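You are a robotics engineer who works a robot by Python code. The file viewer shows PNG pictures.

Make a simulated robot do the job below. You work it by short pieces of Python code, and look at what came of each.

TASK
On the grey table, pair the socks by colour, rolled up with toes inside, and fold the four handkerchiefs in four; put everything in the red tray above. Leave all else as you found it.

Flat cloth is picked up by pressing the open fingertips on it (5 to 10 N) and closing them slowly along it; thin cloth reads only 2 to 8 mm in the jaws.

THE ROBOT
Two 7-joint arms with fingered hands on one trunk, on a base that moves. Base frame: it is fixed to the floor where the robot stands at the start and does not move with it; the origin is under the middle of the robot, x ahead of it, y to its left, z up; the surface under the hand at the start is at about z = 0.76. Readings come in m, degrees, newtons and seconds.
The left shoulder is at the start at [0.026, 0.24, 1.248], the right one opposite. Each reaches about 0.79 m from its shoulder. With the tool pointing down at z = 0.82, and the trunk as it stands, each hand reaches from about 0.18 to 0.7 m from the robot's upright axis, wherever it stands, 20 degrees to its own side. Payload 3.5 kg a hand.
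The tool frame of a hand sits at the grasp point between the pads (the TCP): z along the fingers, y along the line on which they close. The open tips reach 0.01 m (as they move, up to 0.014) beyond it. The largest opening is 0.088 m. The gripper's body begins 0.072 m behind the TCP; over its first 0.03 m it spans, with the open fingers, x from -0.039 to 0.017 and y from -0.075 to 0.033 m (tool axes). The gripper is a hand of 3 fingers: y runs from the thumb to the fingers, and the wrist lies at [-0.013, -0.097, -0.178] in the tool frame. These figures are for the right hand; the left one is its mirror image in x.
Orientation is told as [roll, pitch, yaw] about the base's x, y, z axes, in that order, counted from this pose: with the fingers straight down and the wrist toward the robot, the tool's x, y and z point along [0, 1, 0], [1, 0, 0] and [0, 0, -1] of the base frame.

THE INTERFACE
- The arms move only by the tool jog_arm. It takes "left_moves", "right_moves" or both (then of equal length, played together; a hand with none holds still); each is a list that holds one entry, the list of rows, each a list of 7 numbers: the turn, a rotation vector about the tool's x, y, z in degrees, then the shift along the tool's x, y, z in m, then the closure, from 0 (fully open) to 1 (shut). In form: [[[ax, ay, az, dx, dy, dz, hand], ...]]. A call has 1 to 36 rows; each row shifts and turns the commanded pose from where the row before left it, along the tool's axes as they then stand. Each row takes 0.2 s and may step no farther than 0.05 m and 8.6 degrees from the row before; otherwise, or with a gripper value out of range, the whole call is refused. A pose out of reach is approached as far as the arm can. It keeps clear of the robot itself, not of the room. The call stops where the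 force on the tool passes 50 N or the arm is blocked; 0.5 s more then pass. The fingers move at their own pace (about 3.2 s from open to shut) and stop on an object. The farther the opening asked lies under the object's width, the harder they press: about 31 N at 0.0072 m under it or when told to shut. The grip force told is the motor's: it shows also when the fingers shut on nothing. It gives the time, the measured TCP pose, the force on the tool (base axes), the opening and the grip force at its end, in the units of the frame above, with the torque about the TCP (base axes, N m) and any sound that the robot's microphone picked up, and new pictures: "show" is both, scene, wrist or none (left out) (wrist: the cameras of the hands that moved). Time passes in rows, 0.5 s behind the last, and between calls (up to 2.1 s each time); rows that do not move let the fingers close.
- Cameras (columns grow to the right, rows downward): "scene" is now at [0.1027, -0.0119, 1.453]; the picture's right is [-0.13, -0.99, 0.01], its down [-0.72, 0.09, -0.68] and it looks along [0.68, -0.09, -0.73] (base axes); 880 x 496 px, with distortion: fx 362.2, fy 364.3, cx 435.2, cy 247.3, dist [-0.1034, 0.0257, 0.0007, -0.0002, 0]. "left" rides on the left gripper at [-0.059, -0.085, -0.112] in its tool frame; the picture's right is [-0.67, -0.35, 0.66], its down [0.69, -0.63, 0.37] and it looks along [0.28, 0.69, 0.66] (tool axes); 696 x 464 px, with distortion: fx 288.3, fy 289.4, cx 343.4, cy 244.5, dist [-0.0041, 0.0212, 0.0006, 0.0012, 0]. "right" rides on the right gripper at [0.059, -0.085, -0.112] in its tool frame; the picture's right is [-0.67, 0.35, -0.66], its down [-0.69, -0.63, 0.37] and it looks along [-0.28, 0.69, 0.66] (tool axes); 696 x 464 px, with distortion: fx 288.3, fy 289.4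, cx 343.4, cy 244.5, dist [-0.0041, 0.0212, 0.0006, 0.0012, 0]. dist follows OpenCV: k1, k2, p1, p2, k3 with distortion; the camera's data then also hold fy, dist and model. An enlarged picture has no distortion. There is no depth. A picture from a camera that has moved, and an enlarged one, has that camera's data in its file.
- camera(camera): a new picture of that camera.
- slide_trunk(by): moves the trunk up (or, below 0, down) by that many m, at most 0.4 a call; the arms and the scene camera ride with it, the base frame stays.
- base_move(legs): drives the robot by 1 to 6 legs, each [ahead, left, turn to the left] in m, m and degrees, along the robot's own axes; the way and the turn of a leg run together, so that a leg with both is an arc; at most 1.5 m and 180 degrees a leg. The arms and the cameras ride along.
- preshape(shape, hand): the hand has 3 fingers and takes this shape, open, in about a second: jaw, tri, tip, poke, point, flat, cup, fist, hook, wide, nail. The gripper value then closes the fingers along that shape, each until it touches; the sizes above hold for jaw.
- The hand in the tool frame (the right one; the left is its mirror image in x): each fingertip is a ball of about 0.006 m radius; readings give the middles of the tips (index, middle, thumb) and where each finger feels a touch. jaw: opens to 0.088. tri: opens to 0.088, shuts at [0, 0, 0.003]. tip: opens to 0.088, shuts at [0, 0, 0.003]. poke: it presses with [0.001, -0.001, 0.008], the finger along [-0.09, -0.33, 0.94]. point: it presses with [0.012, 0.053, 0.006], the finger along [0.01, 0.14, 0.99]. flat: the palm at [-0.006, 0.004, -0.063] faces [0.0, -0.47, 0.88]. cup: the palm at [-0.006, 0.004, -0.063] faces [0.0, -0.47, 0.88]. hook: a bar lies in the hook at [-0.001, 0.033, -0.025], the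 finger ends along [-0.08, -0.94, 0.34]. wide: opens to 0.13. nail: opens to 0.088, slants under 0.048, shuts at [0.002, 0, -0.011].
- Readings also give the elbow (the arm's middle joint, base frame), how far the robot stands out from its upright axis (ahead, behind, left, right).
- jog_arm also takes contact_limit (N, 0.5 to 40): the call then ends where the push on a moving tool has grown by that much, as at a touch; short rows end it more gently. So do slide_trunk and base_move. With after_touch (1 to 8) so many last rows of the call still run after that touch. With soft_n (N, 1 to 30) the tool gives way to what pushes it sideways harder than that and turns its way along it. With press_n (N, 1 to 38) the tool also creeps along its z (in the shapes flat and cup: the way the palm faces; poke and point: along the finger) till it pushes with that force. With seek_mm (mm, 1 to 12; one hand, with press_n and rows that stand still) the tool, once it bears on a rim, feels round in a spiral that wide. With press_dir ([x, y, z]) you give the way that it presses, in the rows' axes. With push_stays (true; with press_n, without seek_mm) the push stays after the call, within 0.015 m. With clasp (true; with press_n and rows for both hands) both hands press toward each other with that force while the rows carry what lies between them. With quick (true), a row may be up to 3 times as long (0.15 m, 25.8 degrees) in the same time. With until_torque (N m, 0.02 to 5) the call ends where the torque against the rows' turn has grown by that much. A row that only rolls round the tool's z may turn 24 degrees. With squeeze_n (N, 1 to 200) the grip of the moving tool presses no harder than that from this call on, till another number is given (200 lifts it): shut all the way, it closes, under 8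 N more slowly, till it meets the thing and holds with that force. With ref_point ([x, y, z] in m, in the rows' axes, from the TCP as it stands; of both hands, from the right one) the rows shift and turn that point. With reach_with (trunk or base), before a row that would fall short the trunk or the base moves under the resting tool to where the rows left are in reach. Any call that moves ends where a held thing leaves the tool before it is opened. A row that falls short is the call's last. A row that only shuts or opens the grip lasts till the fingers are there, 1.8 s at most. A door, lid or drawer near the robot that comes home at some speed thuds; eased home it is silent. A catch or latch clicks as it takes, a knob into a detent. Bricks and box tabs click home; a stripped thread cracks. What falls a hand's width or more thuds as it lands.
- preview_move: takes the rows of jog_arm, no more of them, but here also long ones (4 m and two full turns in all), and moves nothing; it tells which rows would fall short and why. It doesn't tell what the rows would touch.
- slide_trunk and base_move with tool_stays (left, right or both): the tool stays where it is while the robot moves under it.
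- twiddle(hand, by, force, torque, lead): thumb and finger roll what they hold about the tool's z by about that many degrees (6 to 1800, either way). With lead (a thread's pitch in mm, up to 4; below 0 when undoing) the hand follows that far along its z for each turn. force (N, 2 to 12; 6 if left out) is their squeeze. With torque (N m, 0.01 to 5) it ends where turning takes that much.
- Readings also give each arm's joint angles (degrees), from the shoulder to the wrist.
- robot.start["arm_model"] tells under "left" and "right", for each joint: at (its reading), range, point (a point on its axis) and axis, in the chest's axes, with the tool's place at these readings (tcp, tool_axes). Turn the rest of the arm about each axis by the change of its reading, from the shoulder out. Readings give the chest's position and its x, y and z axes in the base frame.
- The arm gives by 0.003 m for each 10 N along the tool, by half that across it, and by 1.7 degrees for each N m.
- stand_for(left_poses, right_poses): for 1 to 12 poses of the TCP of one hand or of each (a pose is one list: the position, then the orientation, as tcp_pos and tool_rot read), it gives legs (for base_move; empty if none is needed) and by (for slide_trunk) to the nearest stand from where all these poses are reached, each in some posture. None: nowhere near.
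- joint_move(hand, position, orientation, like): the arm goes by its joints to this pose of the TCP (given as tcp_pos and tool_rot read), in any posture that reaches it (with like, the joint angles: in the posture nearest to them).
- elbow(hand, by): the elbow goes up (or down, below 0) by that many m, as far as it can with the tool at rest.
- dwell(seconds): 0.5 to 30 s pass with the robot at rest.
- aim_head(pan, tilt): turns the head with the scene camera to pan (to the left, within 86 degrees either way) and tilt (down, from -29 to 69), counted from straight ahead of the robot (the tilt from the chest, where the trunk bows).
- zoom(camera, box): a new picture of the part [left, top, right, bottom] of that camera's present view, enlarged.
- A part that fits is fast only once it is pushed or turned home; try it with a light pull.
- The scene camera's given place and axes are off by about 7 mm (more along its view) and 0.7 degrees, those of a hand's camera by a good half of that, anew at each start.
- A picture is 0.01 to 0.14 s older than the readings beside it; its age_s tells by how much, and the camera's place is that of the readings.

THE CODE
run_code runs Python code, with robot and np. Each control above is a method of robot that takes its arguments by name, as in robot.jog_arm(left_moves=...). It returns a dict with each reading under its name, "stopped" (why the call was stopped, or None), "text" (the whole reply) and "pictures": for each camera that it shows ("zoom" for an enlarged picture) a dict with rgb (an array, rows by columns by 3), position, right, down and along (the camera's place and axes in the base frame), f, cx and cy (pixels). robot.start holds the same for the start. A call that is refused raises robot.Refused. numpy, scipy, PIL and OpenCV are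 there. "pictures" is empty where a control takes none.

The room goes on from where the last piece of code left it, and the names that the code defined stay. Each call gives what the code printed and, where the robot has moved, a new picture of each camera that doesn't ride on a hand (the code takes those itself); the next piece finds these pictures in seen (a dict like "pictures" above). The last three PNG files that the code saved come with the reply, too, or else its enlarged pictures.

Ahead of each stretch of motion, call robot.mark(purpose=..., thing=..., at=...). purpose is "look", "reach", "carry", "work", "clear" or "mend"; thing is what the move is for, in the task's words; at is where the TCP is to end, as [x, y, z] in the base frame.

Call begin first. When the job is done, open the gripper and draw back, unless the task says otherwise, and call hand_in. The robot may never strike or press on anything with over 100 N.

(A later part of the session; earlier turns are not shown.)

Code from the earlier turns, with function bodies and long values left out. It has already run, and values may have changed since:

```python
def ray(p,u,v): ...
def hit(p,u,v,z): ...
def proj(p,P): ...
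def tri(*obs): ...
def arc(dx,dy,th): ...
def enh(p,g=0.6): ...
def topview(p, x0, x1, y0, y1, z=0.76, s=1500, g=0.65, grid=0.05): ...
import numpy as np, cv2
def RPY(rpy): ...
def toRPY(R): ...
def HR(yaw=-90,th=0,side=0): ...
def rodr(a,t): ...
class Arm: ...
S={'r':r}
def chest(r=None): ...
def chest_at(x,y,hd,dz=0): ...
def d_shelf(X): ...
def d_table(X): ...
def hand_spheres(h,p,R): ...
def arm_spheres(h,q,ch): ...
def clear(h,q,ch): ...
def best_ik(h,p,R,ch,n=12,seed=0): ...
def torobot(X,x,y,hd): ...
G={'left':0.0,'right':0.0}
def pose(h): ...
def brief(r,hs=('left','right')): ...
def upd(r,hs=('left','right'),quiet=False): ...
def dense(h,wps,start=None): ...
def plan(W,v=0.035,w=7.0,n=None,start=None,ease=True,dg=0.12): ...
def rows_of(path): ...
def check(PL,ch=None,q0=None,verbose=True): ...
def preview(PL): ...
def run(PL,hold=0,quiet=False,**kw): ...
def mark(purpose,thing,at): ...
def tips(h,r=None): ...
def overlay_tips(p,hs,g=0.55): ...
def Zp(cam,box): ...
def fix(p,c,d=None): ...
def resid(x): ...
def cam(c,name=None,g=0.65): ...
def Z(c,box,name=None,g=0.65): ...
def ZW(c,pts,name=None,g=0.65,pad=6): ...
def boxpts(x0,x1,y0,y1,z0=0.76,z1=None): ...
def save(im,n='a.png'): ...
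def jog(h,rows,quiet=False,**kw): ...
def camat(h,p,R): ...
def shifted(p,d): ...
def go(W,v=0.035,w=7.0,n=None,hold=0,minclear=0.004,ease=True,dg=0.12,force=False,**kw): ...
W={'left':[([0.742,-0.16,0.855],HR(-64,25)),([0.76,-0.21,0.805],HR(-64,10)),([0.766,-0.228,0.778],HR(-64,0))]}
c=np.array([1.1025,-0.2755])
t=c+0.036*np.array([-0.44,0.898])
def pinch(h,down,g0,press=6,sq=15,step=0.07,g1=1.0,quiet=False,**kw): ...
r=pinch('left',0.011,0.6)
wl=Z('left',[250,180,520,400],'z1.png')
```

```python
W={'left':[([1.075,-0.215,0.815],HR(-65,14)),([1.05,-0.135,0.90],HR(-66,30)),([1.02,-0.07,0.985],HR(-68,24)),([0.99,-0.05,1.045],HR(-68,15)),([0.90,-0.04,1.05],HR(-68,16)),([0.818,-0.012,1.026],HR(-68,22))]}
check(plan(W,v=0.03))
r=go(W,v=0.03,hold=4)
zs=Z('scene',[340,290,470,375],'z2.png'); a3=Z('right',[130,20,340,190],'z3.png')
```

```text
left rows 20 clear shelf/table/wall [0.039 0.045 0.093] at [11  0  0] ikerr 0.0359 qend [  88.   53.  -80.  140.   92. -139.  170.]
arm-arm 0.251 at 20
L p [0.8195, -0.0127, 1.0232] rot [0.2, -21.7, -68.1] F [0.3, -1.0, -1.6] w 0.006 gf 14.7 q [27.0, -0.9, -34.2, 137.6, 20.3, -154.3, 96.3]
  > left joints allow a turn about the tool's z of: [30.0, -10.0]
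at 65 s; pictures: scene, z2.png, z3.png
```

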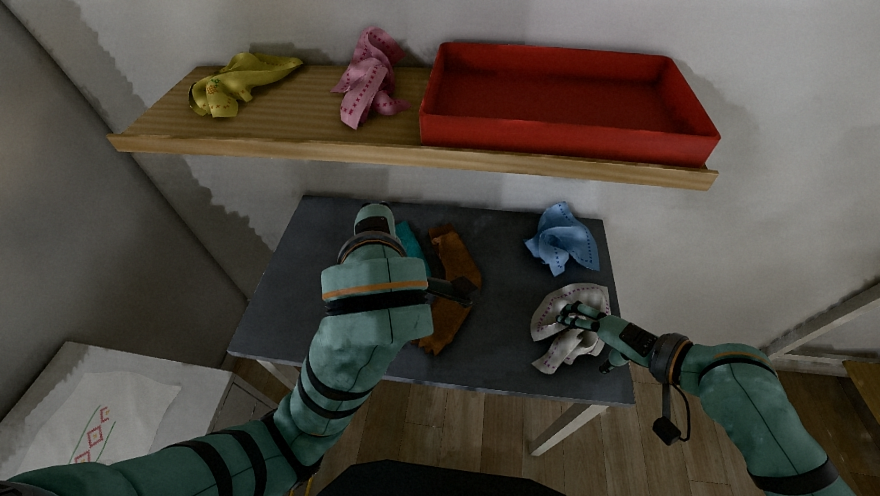

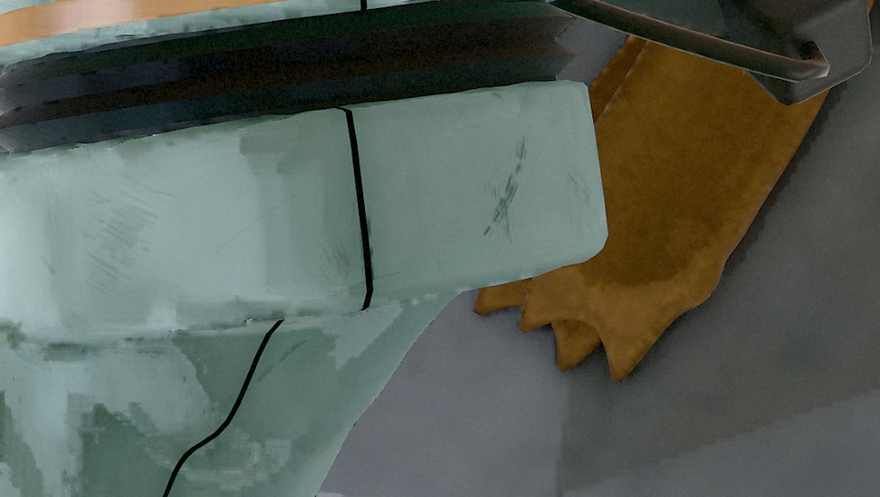

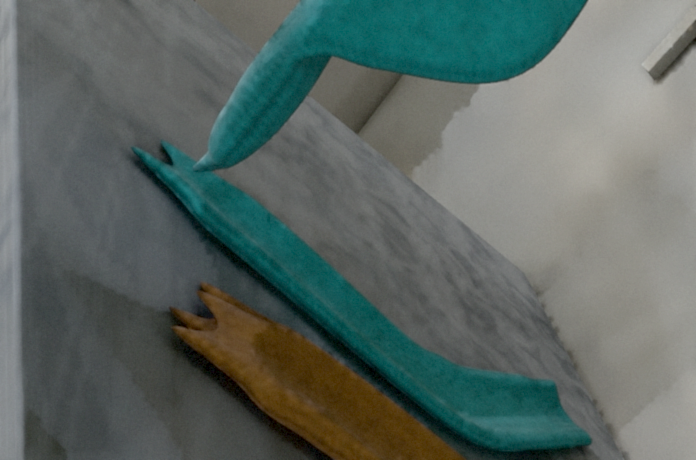

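```python
wl=cam('left','l.png'); wr=cam('right','r.png')
o,d=ray(a3,193,168); print([ (o+d*(x-o[0])/d[0]).round(3).tolist() for x in (0.80,0.83,0.86,0.89,0.92)])
o,d=ray(a3,480,81); print([ (o+d*(x-o[0])/d[0]).round(3).tolist() for x in (0.77,0.80,0.83,0.86)])
o,d=ray(a3,330,57); print([ (o+d*(x-o[0])/d[0]).round(3).tolist() for x in (0.77,0.80,0.83,0.86)])
```

```text
[[0.8, 0.032, 0.803], [0.83, 0.022, 0.791], [0.86, 0.012, 0.779], [0.89, 0.002, 0.767], [0.92, -0.008, 0.755]]
[[0.77, -0.011, 0.9], [0.8, -0.027, 0.896], [0.83, -0.042, 0.893], [0.86, -0.057, 0.889]]
[[0.77, 0.029, 0.872], [0.8, 0.018, 0.865], [0.83, 0.006, 0.859], [0.86, -0.005, 0.853]]
at 65 s; pictures: l.png, r.png
```

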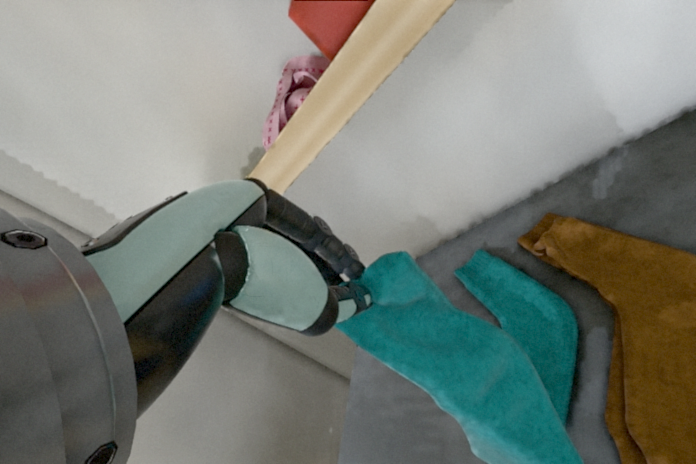

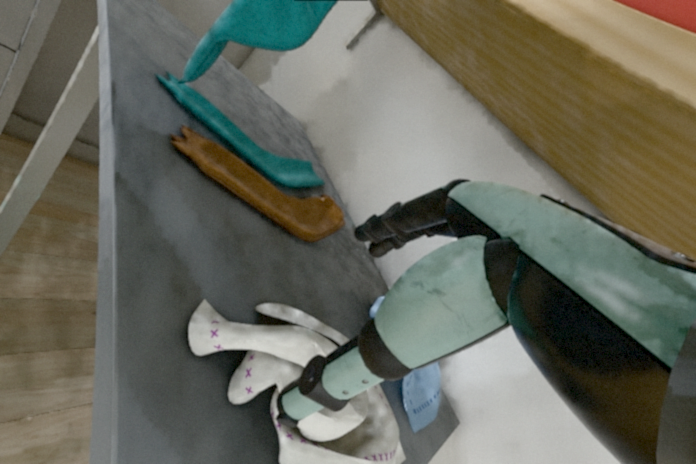

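```python
mark("carry","teal sock",[0.83,-0.02,0.992])
r=go({'left':[([0.832,-0.004,1.015],None),([0.832,-0.016,0.992],HR(-68,24))]},v=0.012,hold=3)
a3=Z('right',[130,0,340,150],'z3.png'); wl=cam('left','l.png')
```

```text
L p [0.8322, -0.0164, 0.9917] rot [-0.1, -24.0, -67.9] F [-1.1, -0.1, -1.2] w 0.006 gf 14.9 q [24.4, 9.5, -38.4, 137.5, 19.5, -146.9, 101.9]
  > left joints allow a turn about the tool's z of: [30.0, -30.0]
at 68 s; pictures: scene, z3.png, l.png
```

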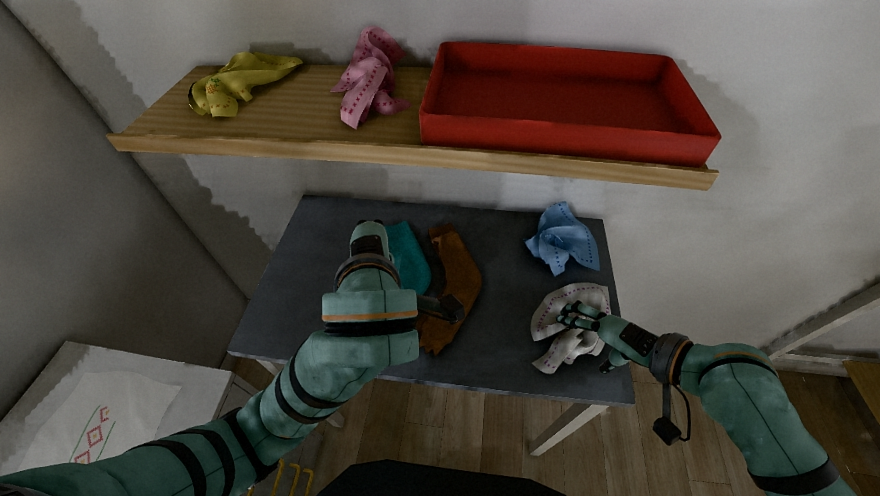

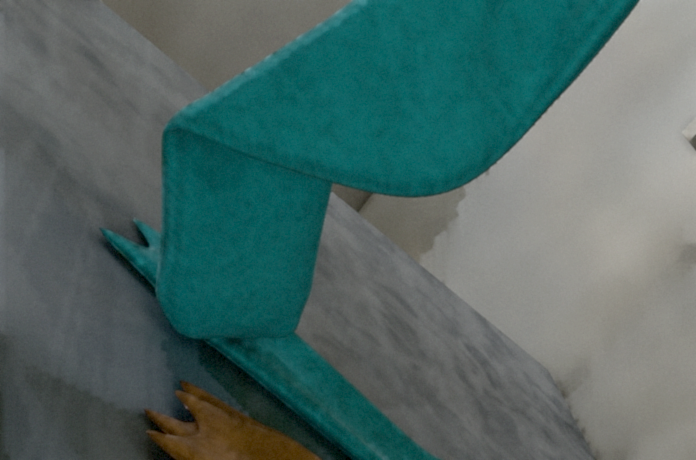

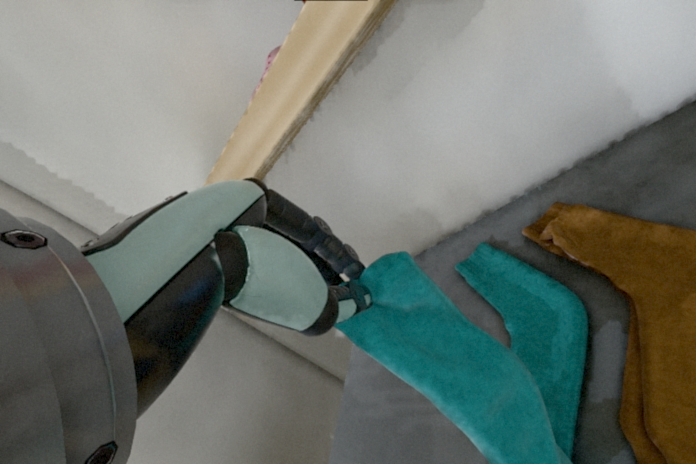

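```python
wr=cam('right'); im=enh(wr).copy()
def line3(im,p,A,B,col=(255,255,0)):
    u=proj(p,[A,B]); cv2.line(im,tuple(int(a) for a in u[0]),tuple(int(a) for a in u[1]),col,1)
im=enh(a3).copy()
for y in (0.04,0.02,0,-0.02,-0.04): line3(im,a3,[0.85,y,0.76],[0.85,y,0.92])
for z in (0.76,0.8,0.84,0.88): line3(im,a3,[0.85,0.05,z],[0.85,-0.05,z],(255,0,0))
save(im,'a.png'); save(enh(wr),'r.png')
```

```text
at 68 s; pictures: a.png, r.png
```

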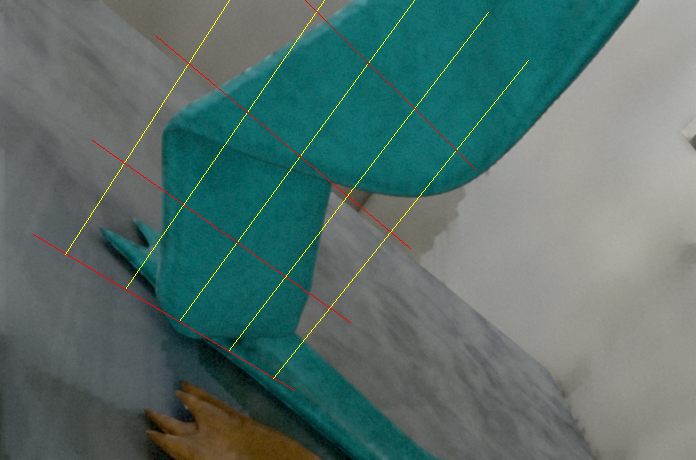

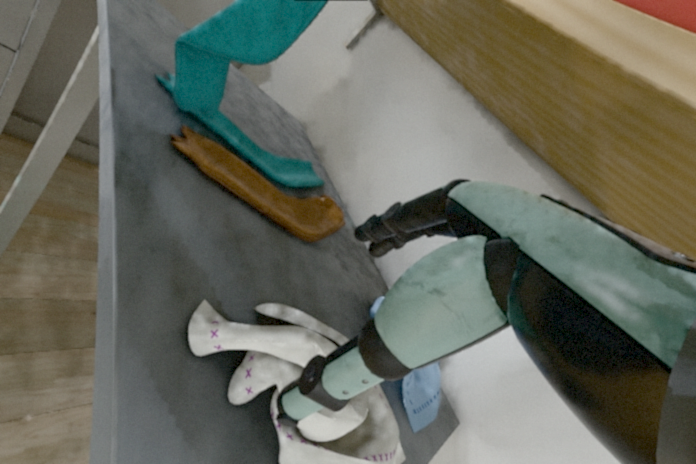

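```python
mark("mend","teal sock",[0.84,0.008,1.03])
for P,th in (([0.84,0.012,1.03],22),([0.84,0.006,1.03],18),([0.835,0.0,1.03],20),([0.84,-0.005,1.03],22)):
    W={'left':[([0.835,-0.012,1.025],None),(P,HR(-68,th))]}
    PL=plan(W,v=0.015); tx=preview(PL)
    if 'every row' in tx: break
r=go(W,v=0.015,hold=4)
a4=Z('right',[130,0,340,150],'z3.png'); wl=cam('left','l.png')
```

```text
preview: every row is in reach
left fingertips at the last pose, as now bent (base frame): [[0.839, 0.002, 1.03], [0.852, 0.009, 1.032], [0.84, 0.015, 1.029]]
L p [0.8396, 0.0095, 1.0301] rot [0.3, -22.2, -68.2] F [0.2, -1.5, -4.1] w 0.006 gf 15.2 q [21.6, -4.8, -33.0, 144.0, 9.7, -147.8, 82.2]
  > left joints allow a turn about the tool's z of: [0.0, 0.0]
at 72 s; pictures: scene, z3.png, l.png
```

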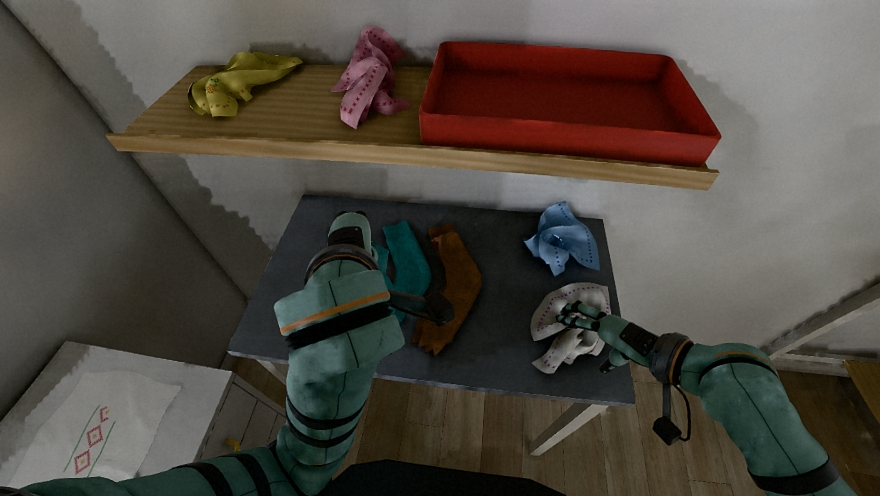

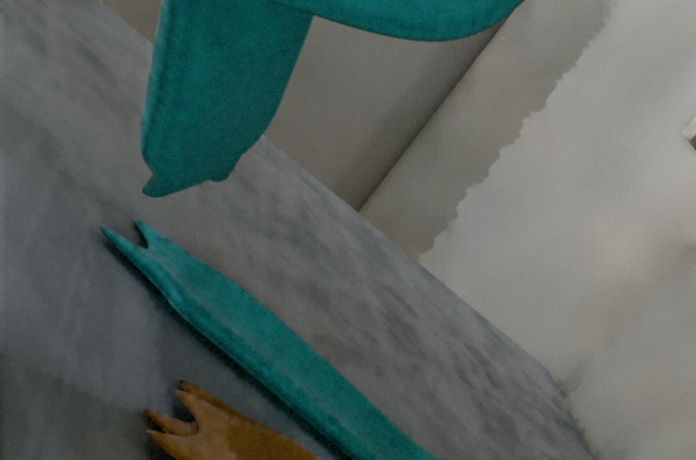

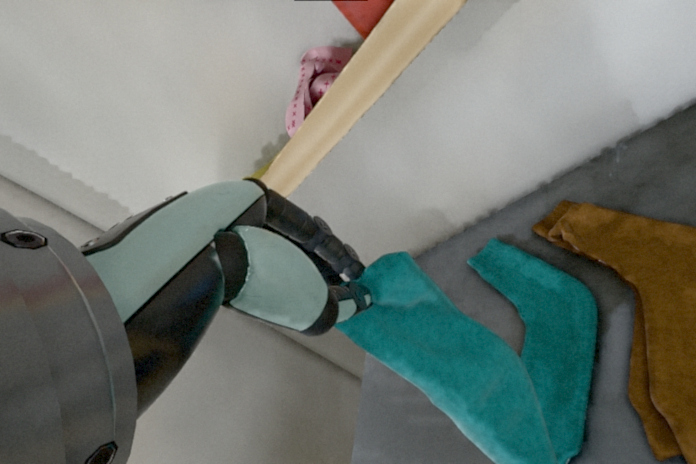

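```python
mark("carry","teal sock",[0.825,-0.11,0.905])
W={'left':[([0.835,-0.015,1.005],HR(-62,24)),([0.82,-0.06,0.965],HR(-58,30)),([0.822,-0.11,0.91],HR(-60,33))]}
r=go(W,v=0.016,hold=3)
a4=Z('right',[130,20,380,200],'z3.png'); wl=cam('left','l.png'); zs=Z('scene',[330,215,500,370],'z1.png')
```

```text
L p [0.8225, -0.1097, 0.9101] rot [0.0, -32.6, -59.8] F [0.9, -1.3, -1.1] w 0.0059 gf 14.8 q [29.5, 12.9, -43.6, 107.8, -1.9, -120.6, 109.8]
  > left joints allow a turn about the tool's z of: [360.0, -30.0]
at 76 s; pictures: scene, z3.png, l.png, z1.png
```

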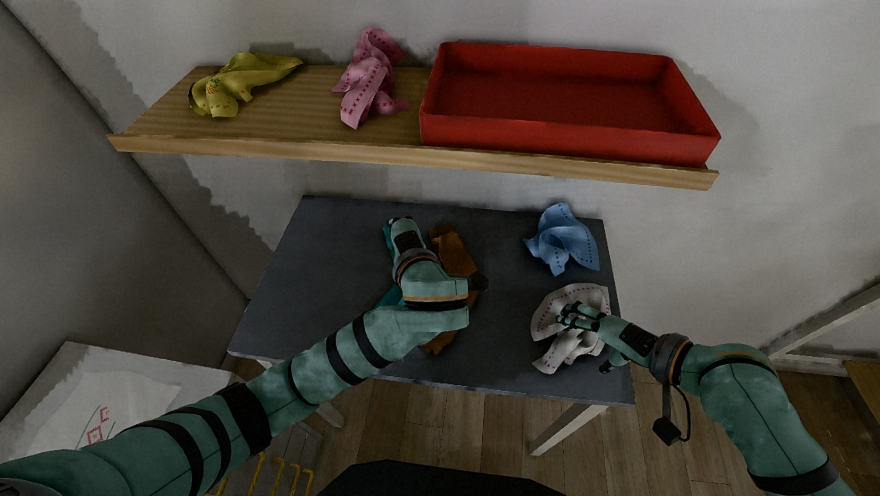

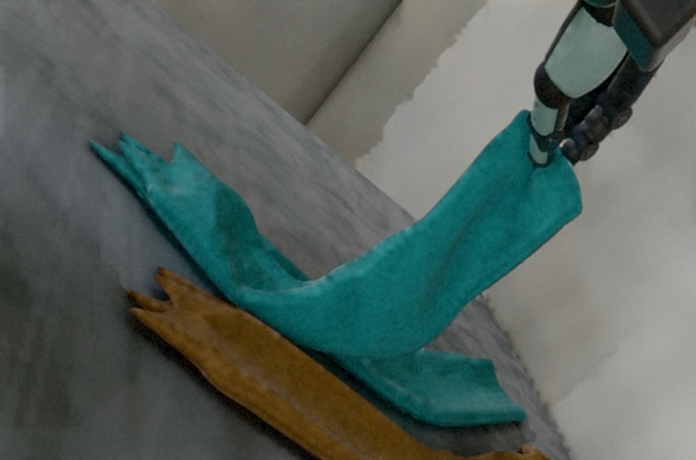

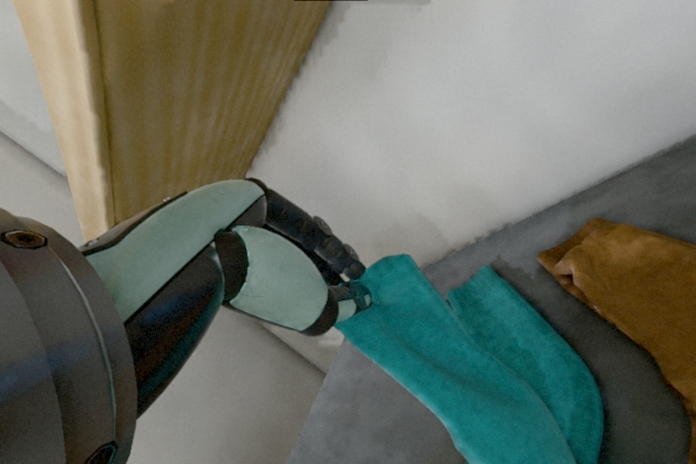

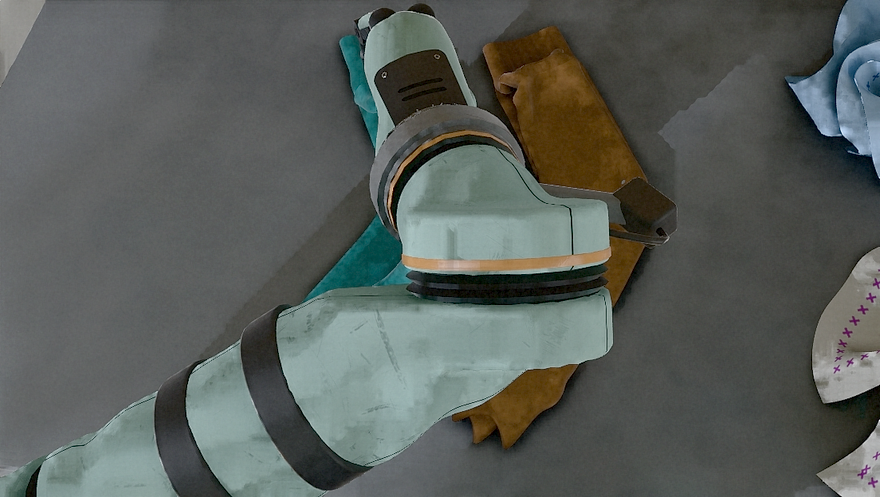

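```python
mark("carry","teal sock",[0.873,-0.226,0.779])
W={'left':[([0.85,-0.162,0.86],HR(-63,25)),([0.868,-0.208,0.807],HR(-64,10)),([0.873,-0.226,0.779],HR(-64,0))]}
r=go(W,v=0.018,hold=2)
a4=Z('right',[130,20,380,200],'z3.png'); wl=cam('left','l.png'); zs=Z('scene',[330,215,500,370],'z1.png')
```

```text
L p [0.872, -0.2265, 0.7798] rot [-0.3, -0.3, -64.1] F [-0.2, 0.0, -1.5] w 0.0054 gf 14.7 q [47.4, 18.2, -35.3, 63.0, 28.9, -83.9, 89.8]
  > left joints allow a turn about the tool's z of: [90.0, -40.0]
at 79 s; pictures: scene, z3.png, l.png, z1.png
```

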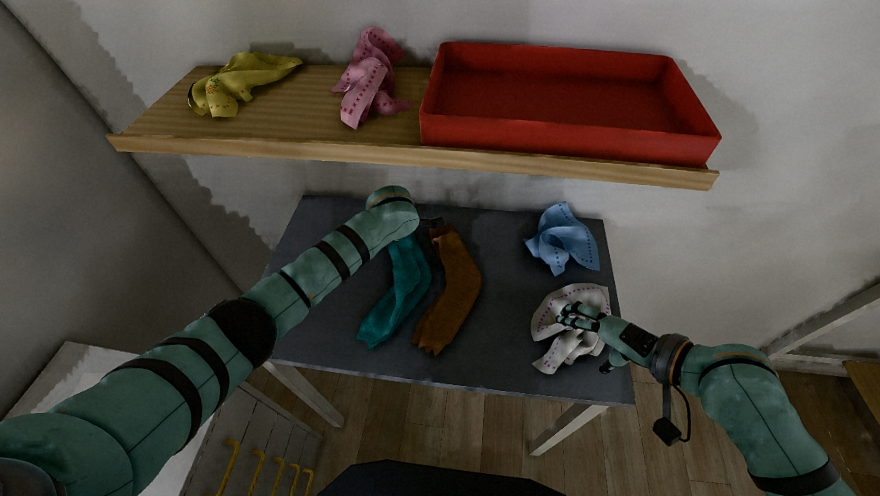

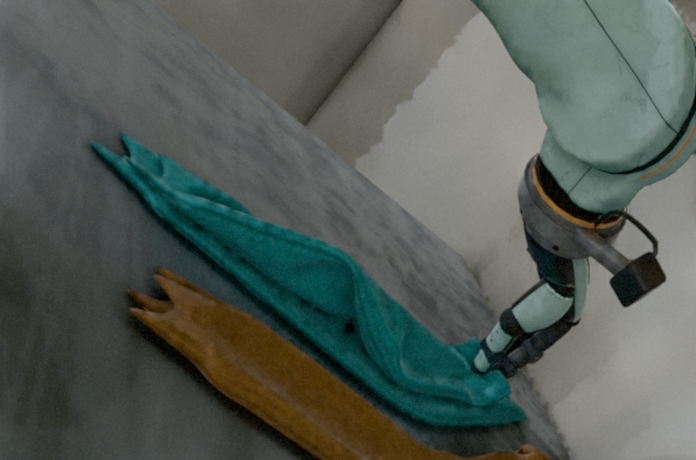

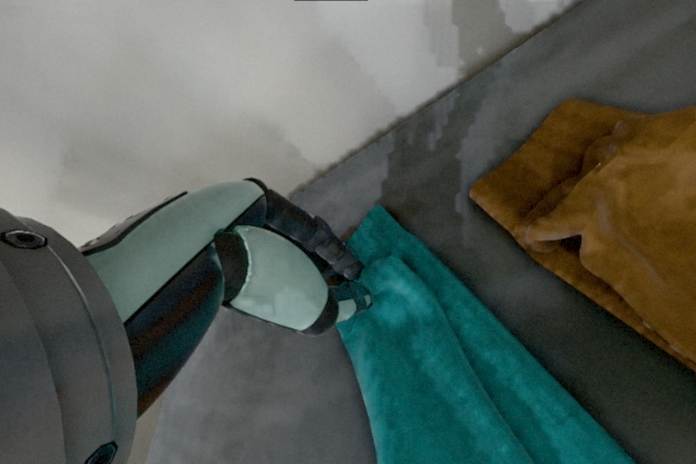

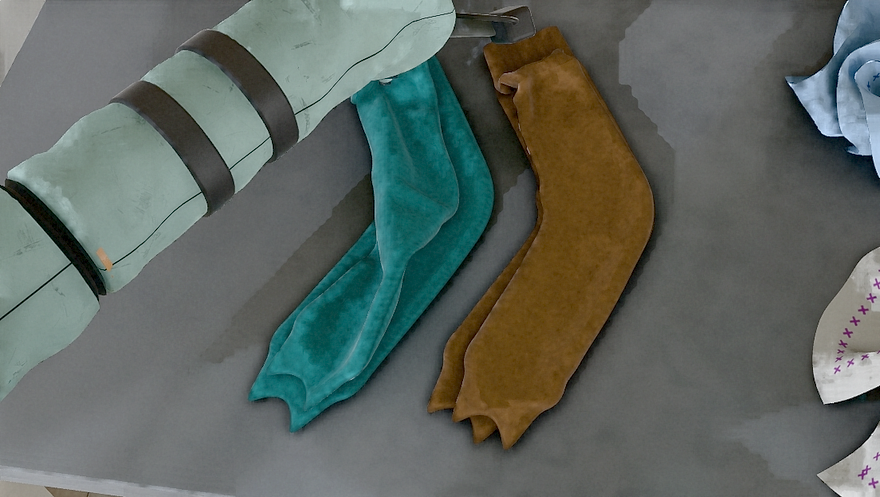

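```python
mark("carry","teal sock",[0.884,-0.238,0.776])
r=go({'left':[([0.884,-0.238,0.7765],HR(-54,0))]},v=0.008,w=4)
mark("clear","teal sock",[0.92,-0.10,0.85])
r=go({'left':[([0.889,-0.245,0.775],None,0.78),([0.894,-0.252,0.776],None,0.58),([0.895,-0.25,0.805],None,0.55)]},dg=0.07,v=0.02,ease=False)
r=go({'left':[([0.92,-0.18,0.83],HR(-70,8)),([0.93,-0.04,0.87],HR(-100,10))]},hold=1)
a4=Z('right',[130,20,380,260],'z3.png'); wl=cam('left','l.png'); zs=Z('scene',[330,215,500,370],'z1.png')
```

```text
L p [0.8844, -0.2389, 0.7757] rot [0.2, 0.0, -53.8] F [-1.6, -1.8, 0.7] w 0.0053 gf 15.2 q [51.3, 14.6, -33.0, 53.0, 26.2, -86.0, 97.3]
  > left joints allow a turn about the tool's z of: [90.0, -30.0]
L p [0.8951, -0.2498, 0.8053] rot [0.2, 0.0, -53.8] F [-0.3, 0.5, -4.1] w 0.039 gf 0.1 q [53.2, 17.2, -32.4, 55.7, 30.5, -89.7, 96.5]
  > left joints allow a turn about the tool's z of: [90.0, -30.0]
L p [0.9307, -0.0397, 0.87] rot [0.1, -10.0, -100.1] F [0.7, -2.5, -2.9] w 0.039 gf 0.1 q [16.2, 57.5, -32.2, 128.7, 38.9, -73.7, 71.3]
  > left joints allow a turn about the tool's z of: [290.0, -90.0]
at 85 s; pictures: scene, z3.png, l.png, z1.png
```

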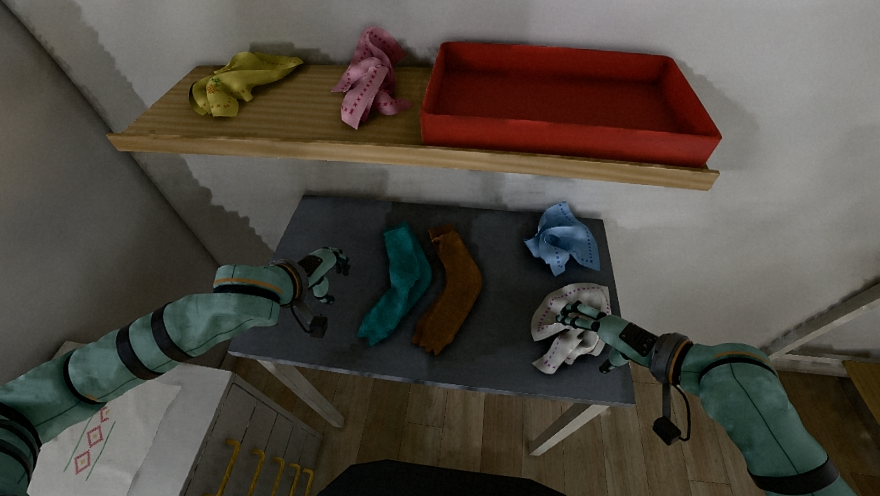

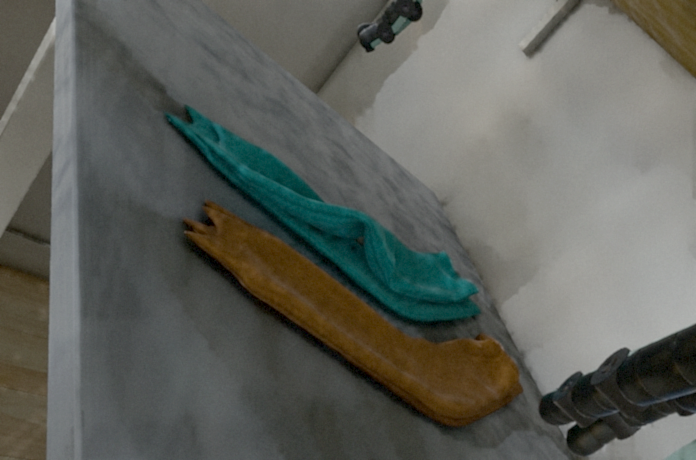

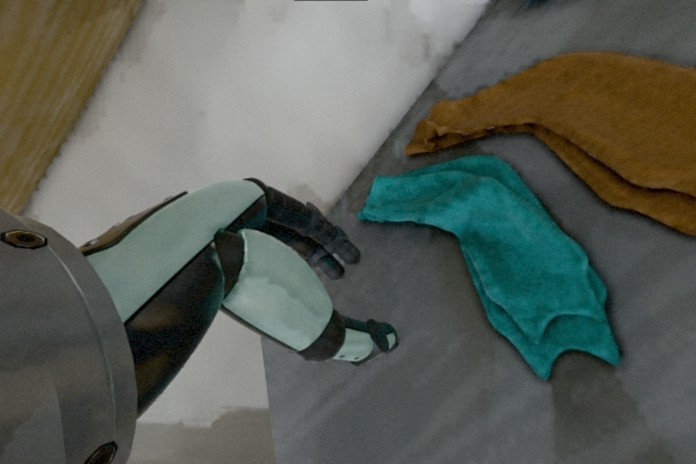

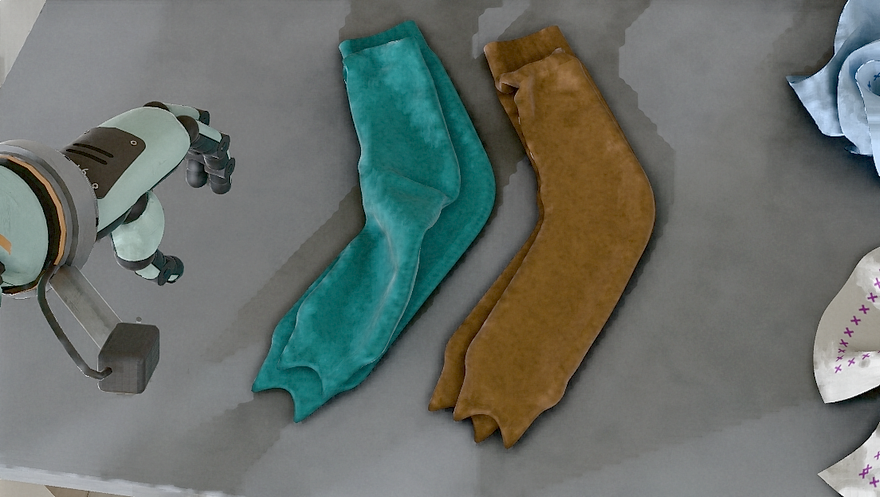

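```python
def TV(ps,x0,x1,y0,y1,z=0.765,s=2200,name='a.png',grid=0.02,g=0.6):
    ims=[topview(p,x0,x1,y0,y1,z,s,g,grid) for p in ps]
    save(np.hstack(ims) if ims[0].shape[1]<=ims[0].shape[0]*1.3 else np.vstack(ims),name)
TV([zs,wl],0.67,0.94,-0.31,0.06)
```

```text
at 85 s; pictures: a.png
```

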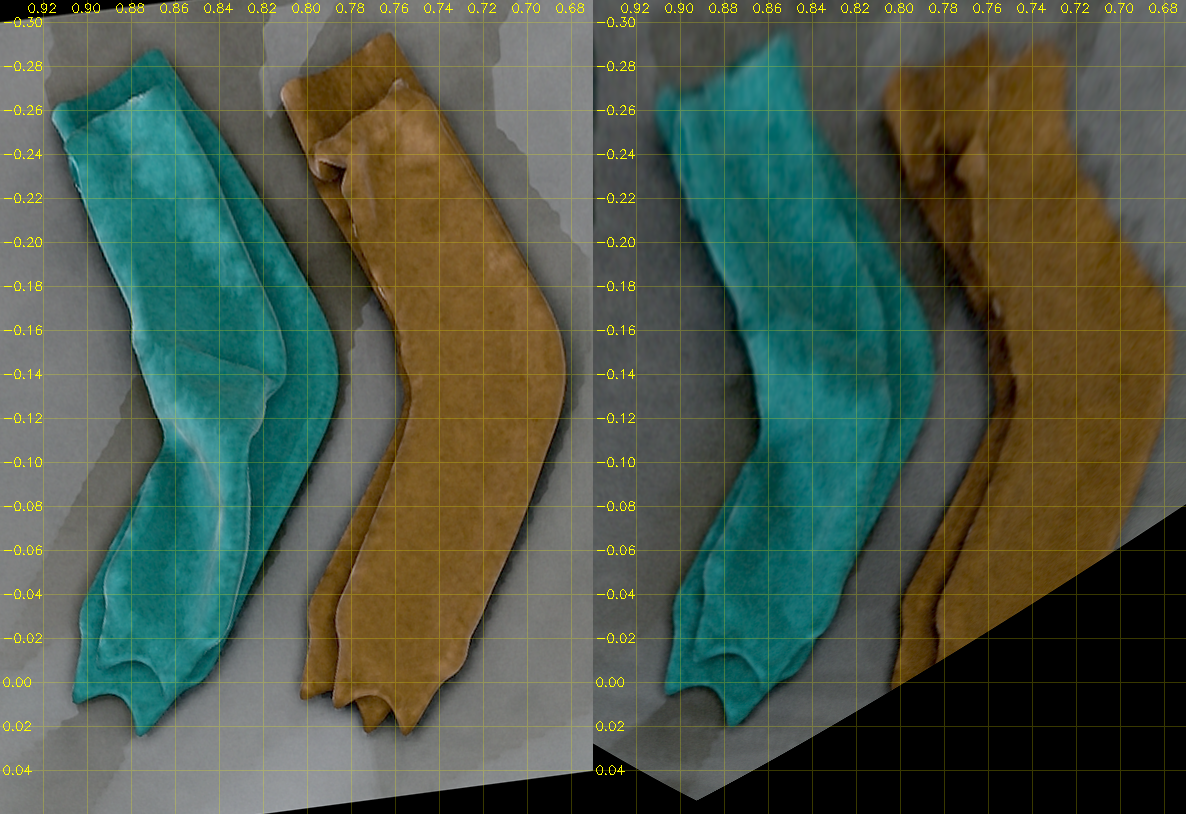

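```python
class Fr:
    def __init__(s,o,hd): s.o=np.array(o[:2],float); s.hd=hd; s.u=np.array([np.cos(np.radians(hd)),np.sin(np.radians(hd))]); s.l=np.array([-s.u[1],s.u[0]])
    def p(s,a,z,lat=0): return np.r_[s.o+a*s.u+lat*s.l,z]
    def w(s,a,z,th,g=None,lat=0,dy=0): return (s.p(a,z,lat),HR(s.hd+dy,th),g)
    def loc(s,P): d=np.array(P)[:2]-s.o; return np.array([d@s.u,d@s.l]+list(np.array(P)[2:]))
def gw(w): return 1-w/0.088
F=Fr([0.886,0.004],-114)
mark("reach","teal socks' toes",F.p(0.012,0.771))
r=go({'left':[F.w(0.016,0.805,6,gw(0.026)),F.w(0.012,0.783,5,gw(0.026))]},hold=1)
print([F.loc(x) for x in tips('left')])
wl=Z('left',[250,180,560,420]); save(overlay_tips(wl,['left']),'l.png')
```

```text
L p [0.8808, -0.0074, 0.7839] rot [-0.3, -5.2, -114.1] F [-0.8, -2.2, -1.2] w 0.0242 gf 0.1 q [16.4, 51.5, -44.1, 119.6, 33.3, -60.3, 56.5]
  > left joints allow a turn about the tool's z of: [40.0, -90.0]
[array([ 0.032 , -0.005 ,  0.7816]), array([0.0315, 0.0084, 0.7813]), array([-0.006 ,  0.0004,  0.7788])]
at 87 s; pictures: scene, l.png
```

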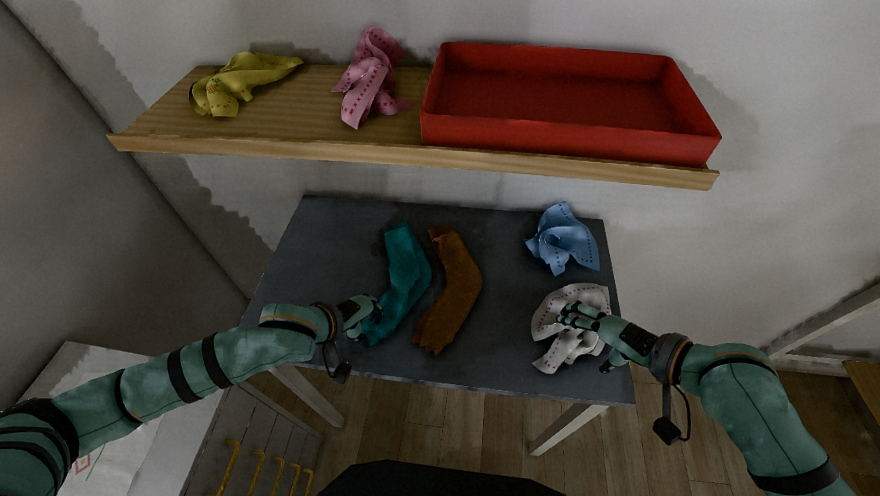

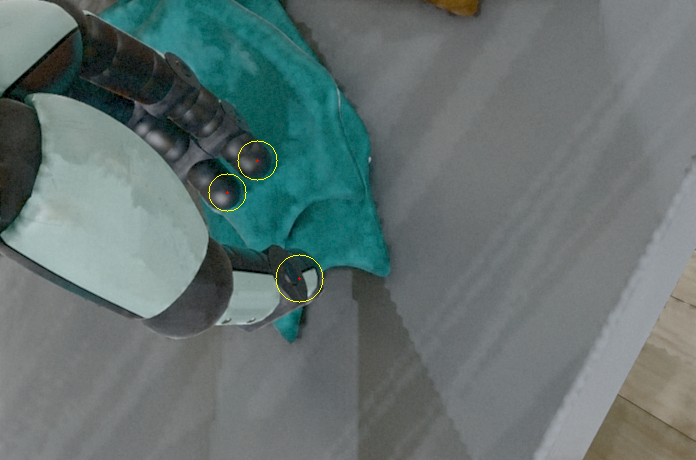

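```python
r=pinch('left',0.011,G['left'],press=6,sq=12,step=0.06)
print([F.loc(x) for x in tips('left')])
wl=Z('left',[250,180,560,420],'l.png'); a4=Z('right',[140,50,260,140],'z3.png'); zs=Z('scene',[340,280,430,355],'z1.png')
```

```text
L p [0.8791, -0.0086, 0.7708] rot [-0.3, -5.4, -114.1] F [-0.7, -0.7, 4.1] w 0.005 gf 12.0 q [16.0, 50.0, -44.7, 117.1, 31.2, -58.0, 55.4]
  > left joints allow a turn about the tool's z of: [40.0, -90.0]
[array([ 0.0198, -0.0052,  0.7698]), array([0.0206, 0.008 , 0.7701]), array([0.0139, 0.    , 0.7714])]
at 91 s; pictures: scene, l.png, z3.png, z1.png
```

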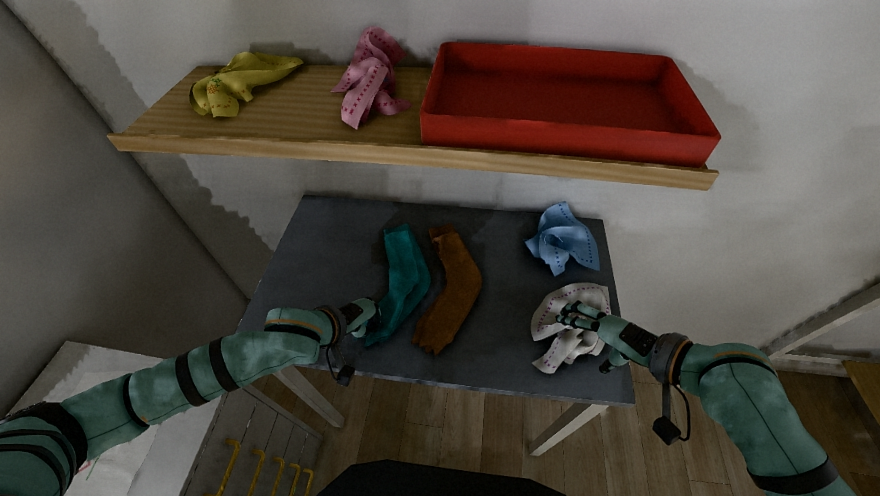

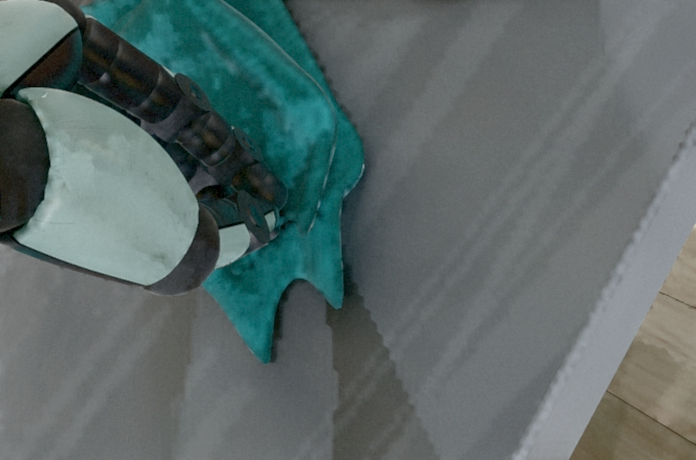

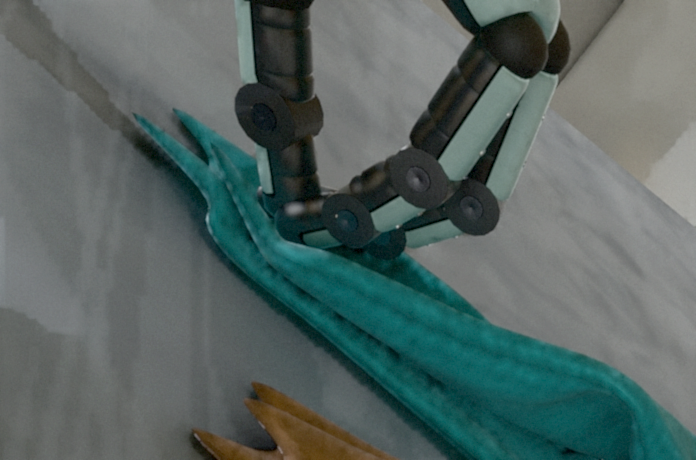

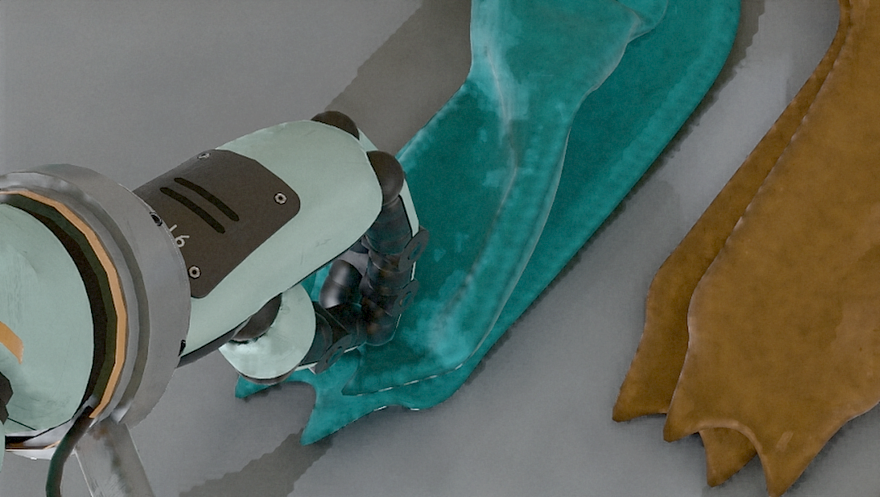

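```python
print(S['r']['left_fingertips'])
mark("mend","teal socks' toes",F.p(0.0,0.785))
r=go({'left':[F.w(0.013,0.784,5,0.9),F.w(0.0,0.787,6,gw(0.032))]},v=0.012,hold=2)
print([F.loc(x) for x in tips('left')])
wl=Z('left',[250,180,560,420]); save(overlay_tips(wl,['left']),'l.png'); a4=Z('right',[140,50,260,140]); save(overlay_tips(a4,['left']),'z3.png')
TV([wl],0.82,0.94,-0.07,0.06,s=5000,grid=0.01)
```

```text
[[-0.004, 0.0054, 0.0015], [0.0092, 0.0062, 0.0012], [0.0012, -0.0004, -0.0006]]
L p [0.8867, 0.0037, 0.7841] rot [-0.1, -5.6, -114.1] F [-0.2, -1.1, -2.3] w 0.0326 gf 0.0 q [13.8, 52.6, -43.3, 121.6, 31.6, -59.6, 56.6]
  > left joints allow a turn about the tool's z of: [40.0, -90.0]
[array([ 0.0219, -0.0036,  0.783 ]), array([0.0225, 0.0095, 0.7833]), array([-0.0218,  0.0007,  0.78  ])]
at 93 s; pictures: scene, l.png, z3.png, a.png
```

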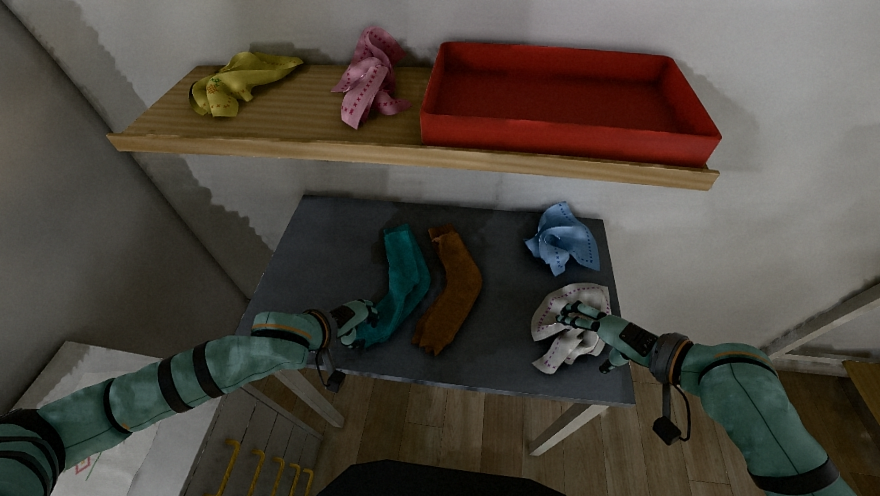

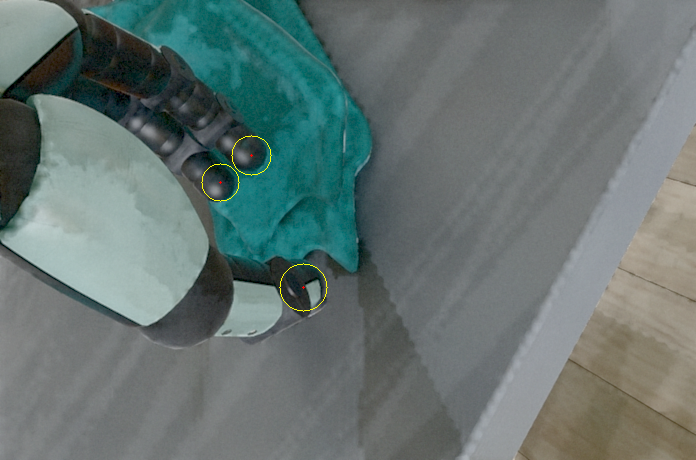

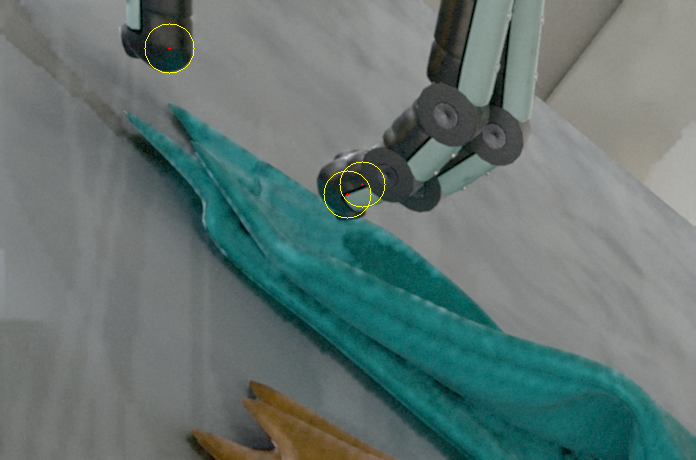

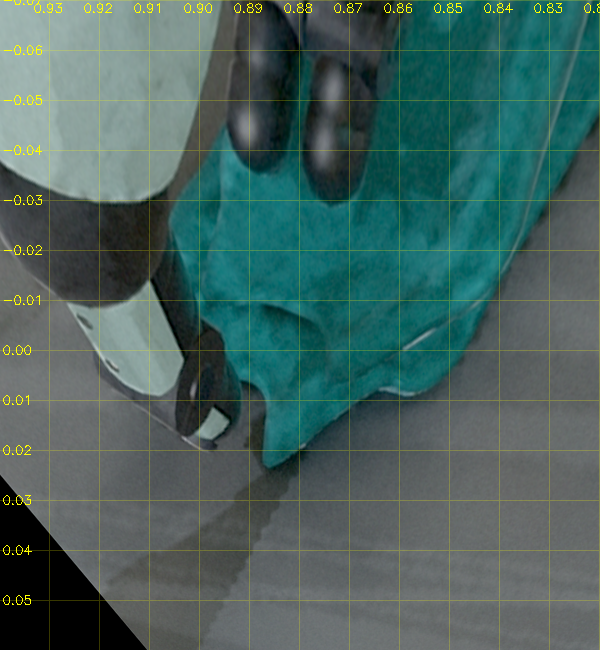

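```python
def thumb_t(g): return np.array([0,-(0.0065+0.0435*(1-g)),0.0025-0.002*max(0,(g-0.8)/0.2)])
def fing_t(h,g): return np.array([0.002*(1 if h=='left' else -1),0.006+0.0435*(1-g),0.003])
def fence(h,F,th1,g1=1.0,step=0.045,deeper=0.001,adv=0.0,sq=12,hold=3,**kw):
    """close with the thumb staying where it is"""
    p,R=pose(h); g0=G[h]; th0=-toRPY(R)[1]; hd=toRPY(R)[2]; T=p+R@thumb_t(g0)
    n=int(np.ceil((g1-g0)/step)); path=[(p,R,g0)]
    for i in range(1,n+1):
        a=i/n; g=g0+(g1-g0)*a; Ri=HR(hd,th0+(th1-th0)*a**1.5)
        path.append((T+np.r_[F.u*adv*a,-deeper*min(1,3*a)]-Ri@thumb_t(g),Ri,g))
    return run({h:path},hold=hold,squeeze_n=sq,**kw)
mark("reach","teal socks' toes",F.p(0.007,0.771,0.003))
r=go({'left':[F.w(0.007,0.777,6,None,0.003)]},v=0.008,quiet=True)
r=jog('left',[[0,0,0,0,0,0.003,G['left']]]+[[0,0,0,0,0,0,G['left']]]*5,press_n=6)
print([F.loc(x) for x in tips('left')])
a4=Z('right',[140,50,260,140],'z2.png')
r=fence('left',F,20)
print([F.loc(x) for x in tips('left')])
wl=Z('left',[250,180,560,420],'l.png'); a4=Z('right',[140,50,260,140],'z3.png')
```

```text
L p [0.8853, -0.0037, 0.7729] rot [0.2, -5.8, -114.2] F [0.2, -0.4, 6.2] w 0.032 gf 0.0 q [14.5, 51.1, -44.0, 118.4, 30.4, -57.6, 55.3]
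  > left_touch: [-, -, [-0.0037, -0.0258, 0.01]]
  > left joints allow a turn about the tool's z of: [40.0, -90.0]
[array([ 0.0292, -0.0019,  0.7719]), array([0.0298, 0.0112, 0.7722]), array([-0.0136,  0.0029,  0.7676])]
L p [0.8916, 0.0107, 0.7694] rot [0.2, -20.3, -114.0] F [-1.0, -2.8, 3.5] w 0.0074 gf 11.8 q [-0.3, 48.2, -37.3, 118.4, 4.6, -36.5, 54.2]
  > left_touch: [-, -, [-0.0028, -0.004, 0.0084]]
  > left joints allow a turn about the tool's z of: [270.0, -70.0]
[array([ 0.0022, -0.0026,  0.7695]), array([-0.0005,  0.0115,  0.7708]), array([-0.0104,  0.0018,  0.7678])]
at 98 s; pictures: scene, z2.png, l.png, z3.png
```

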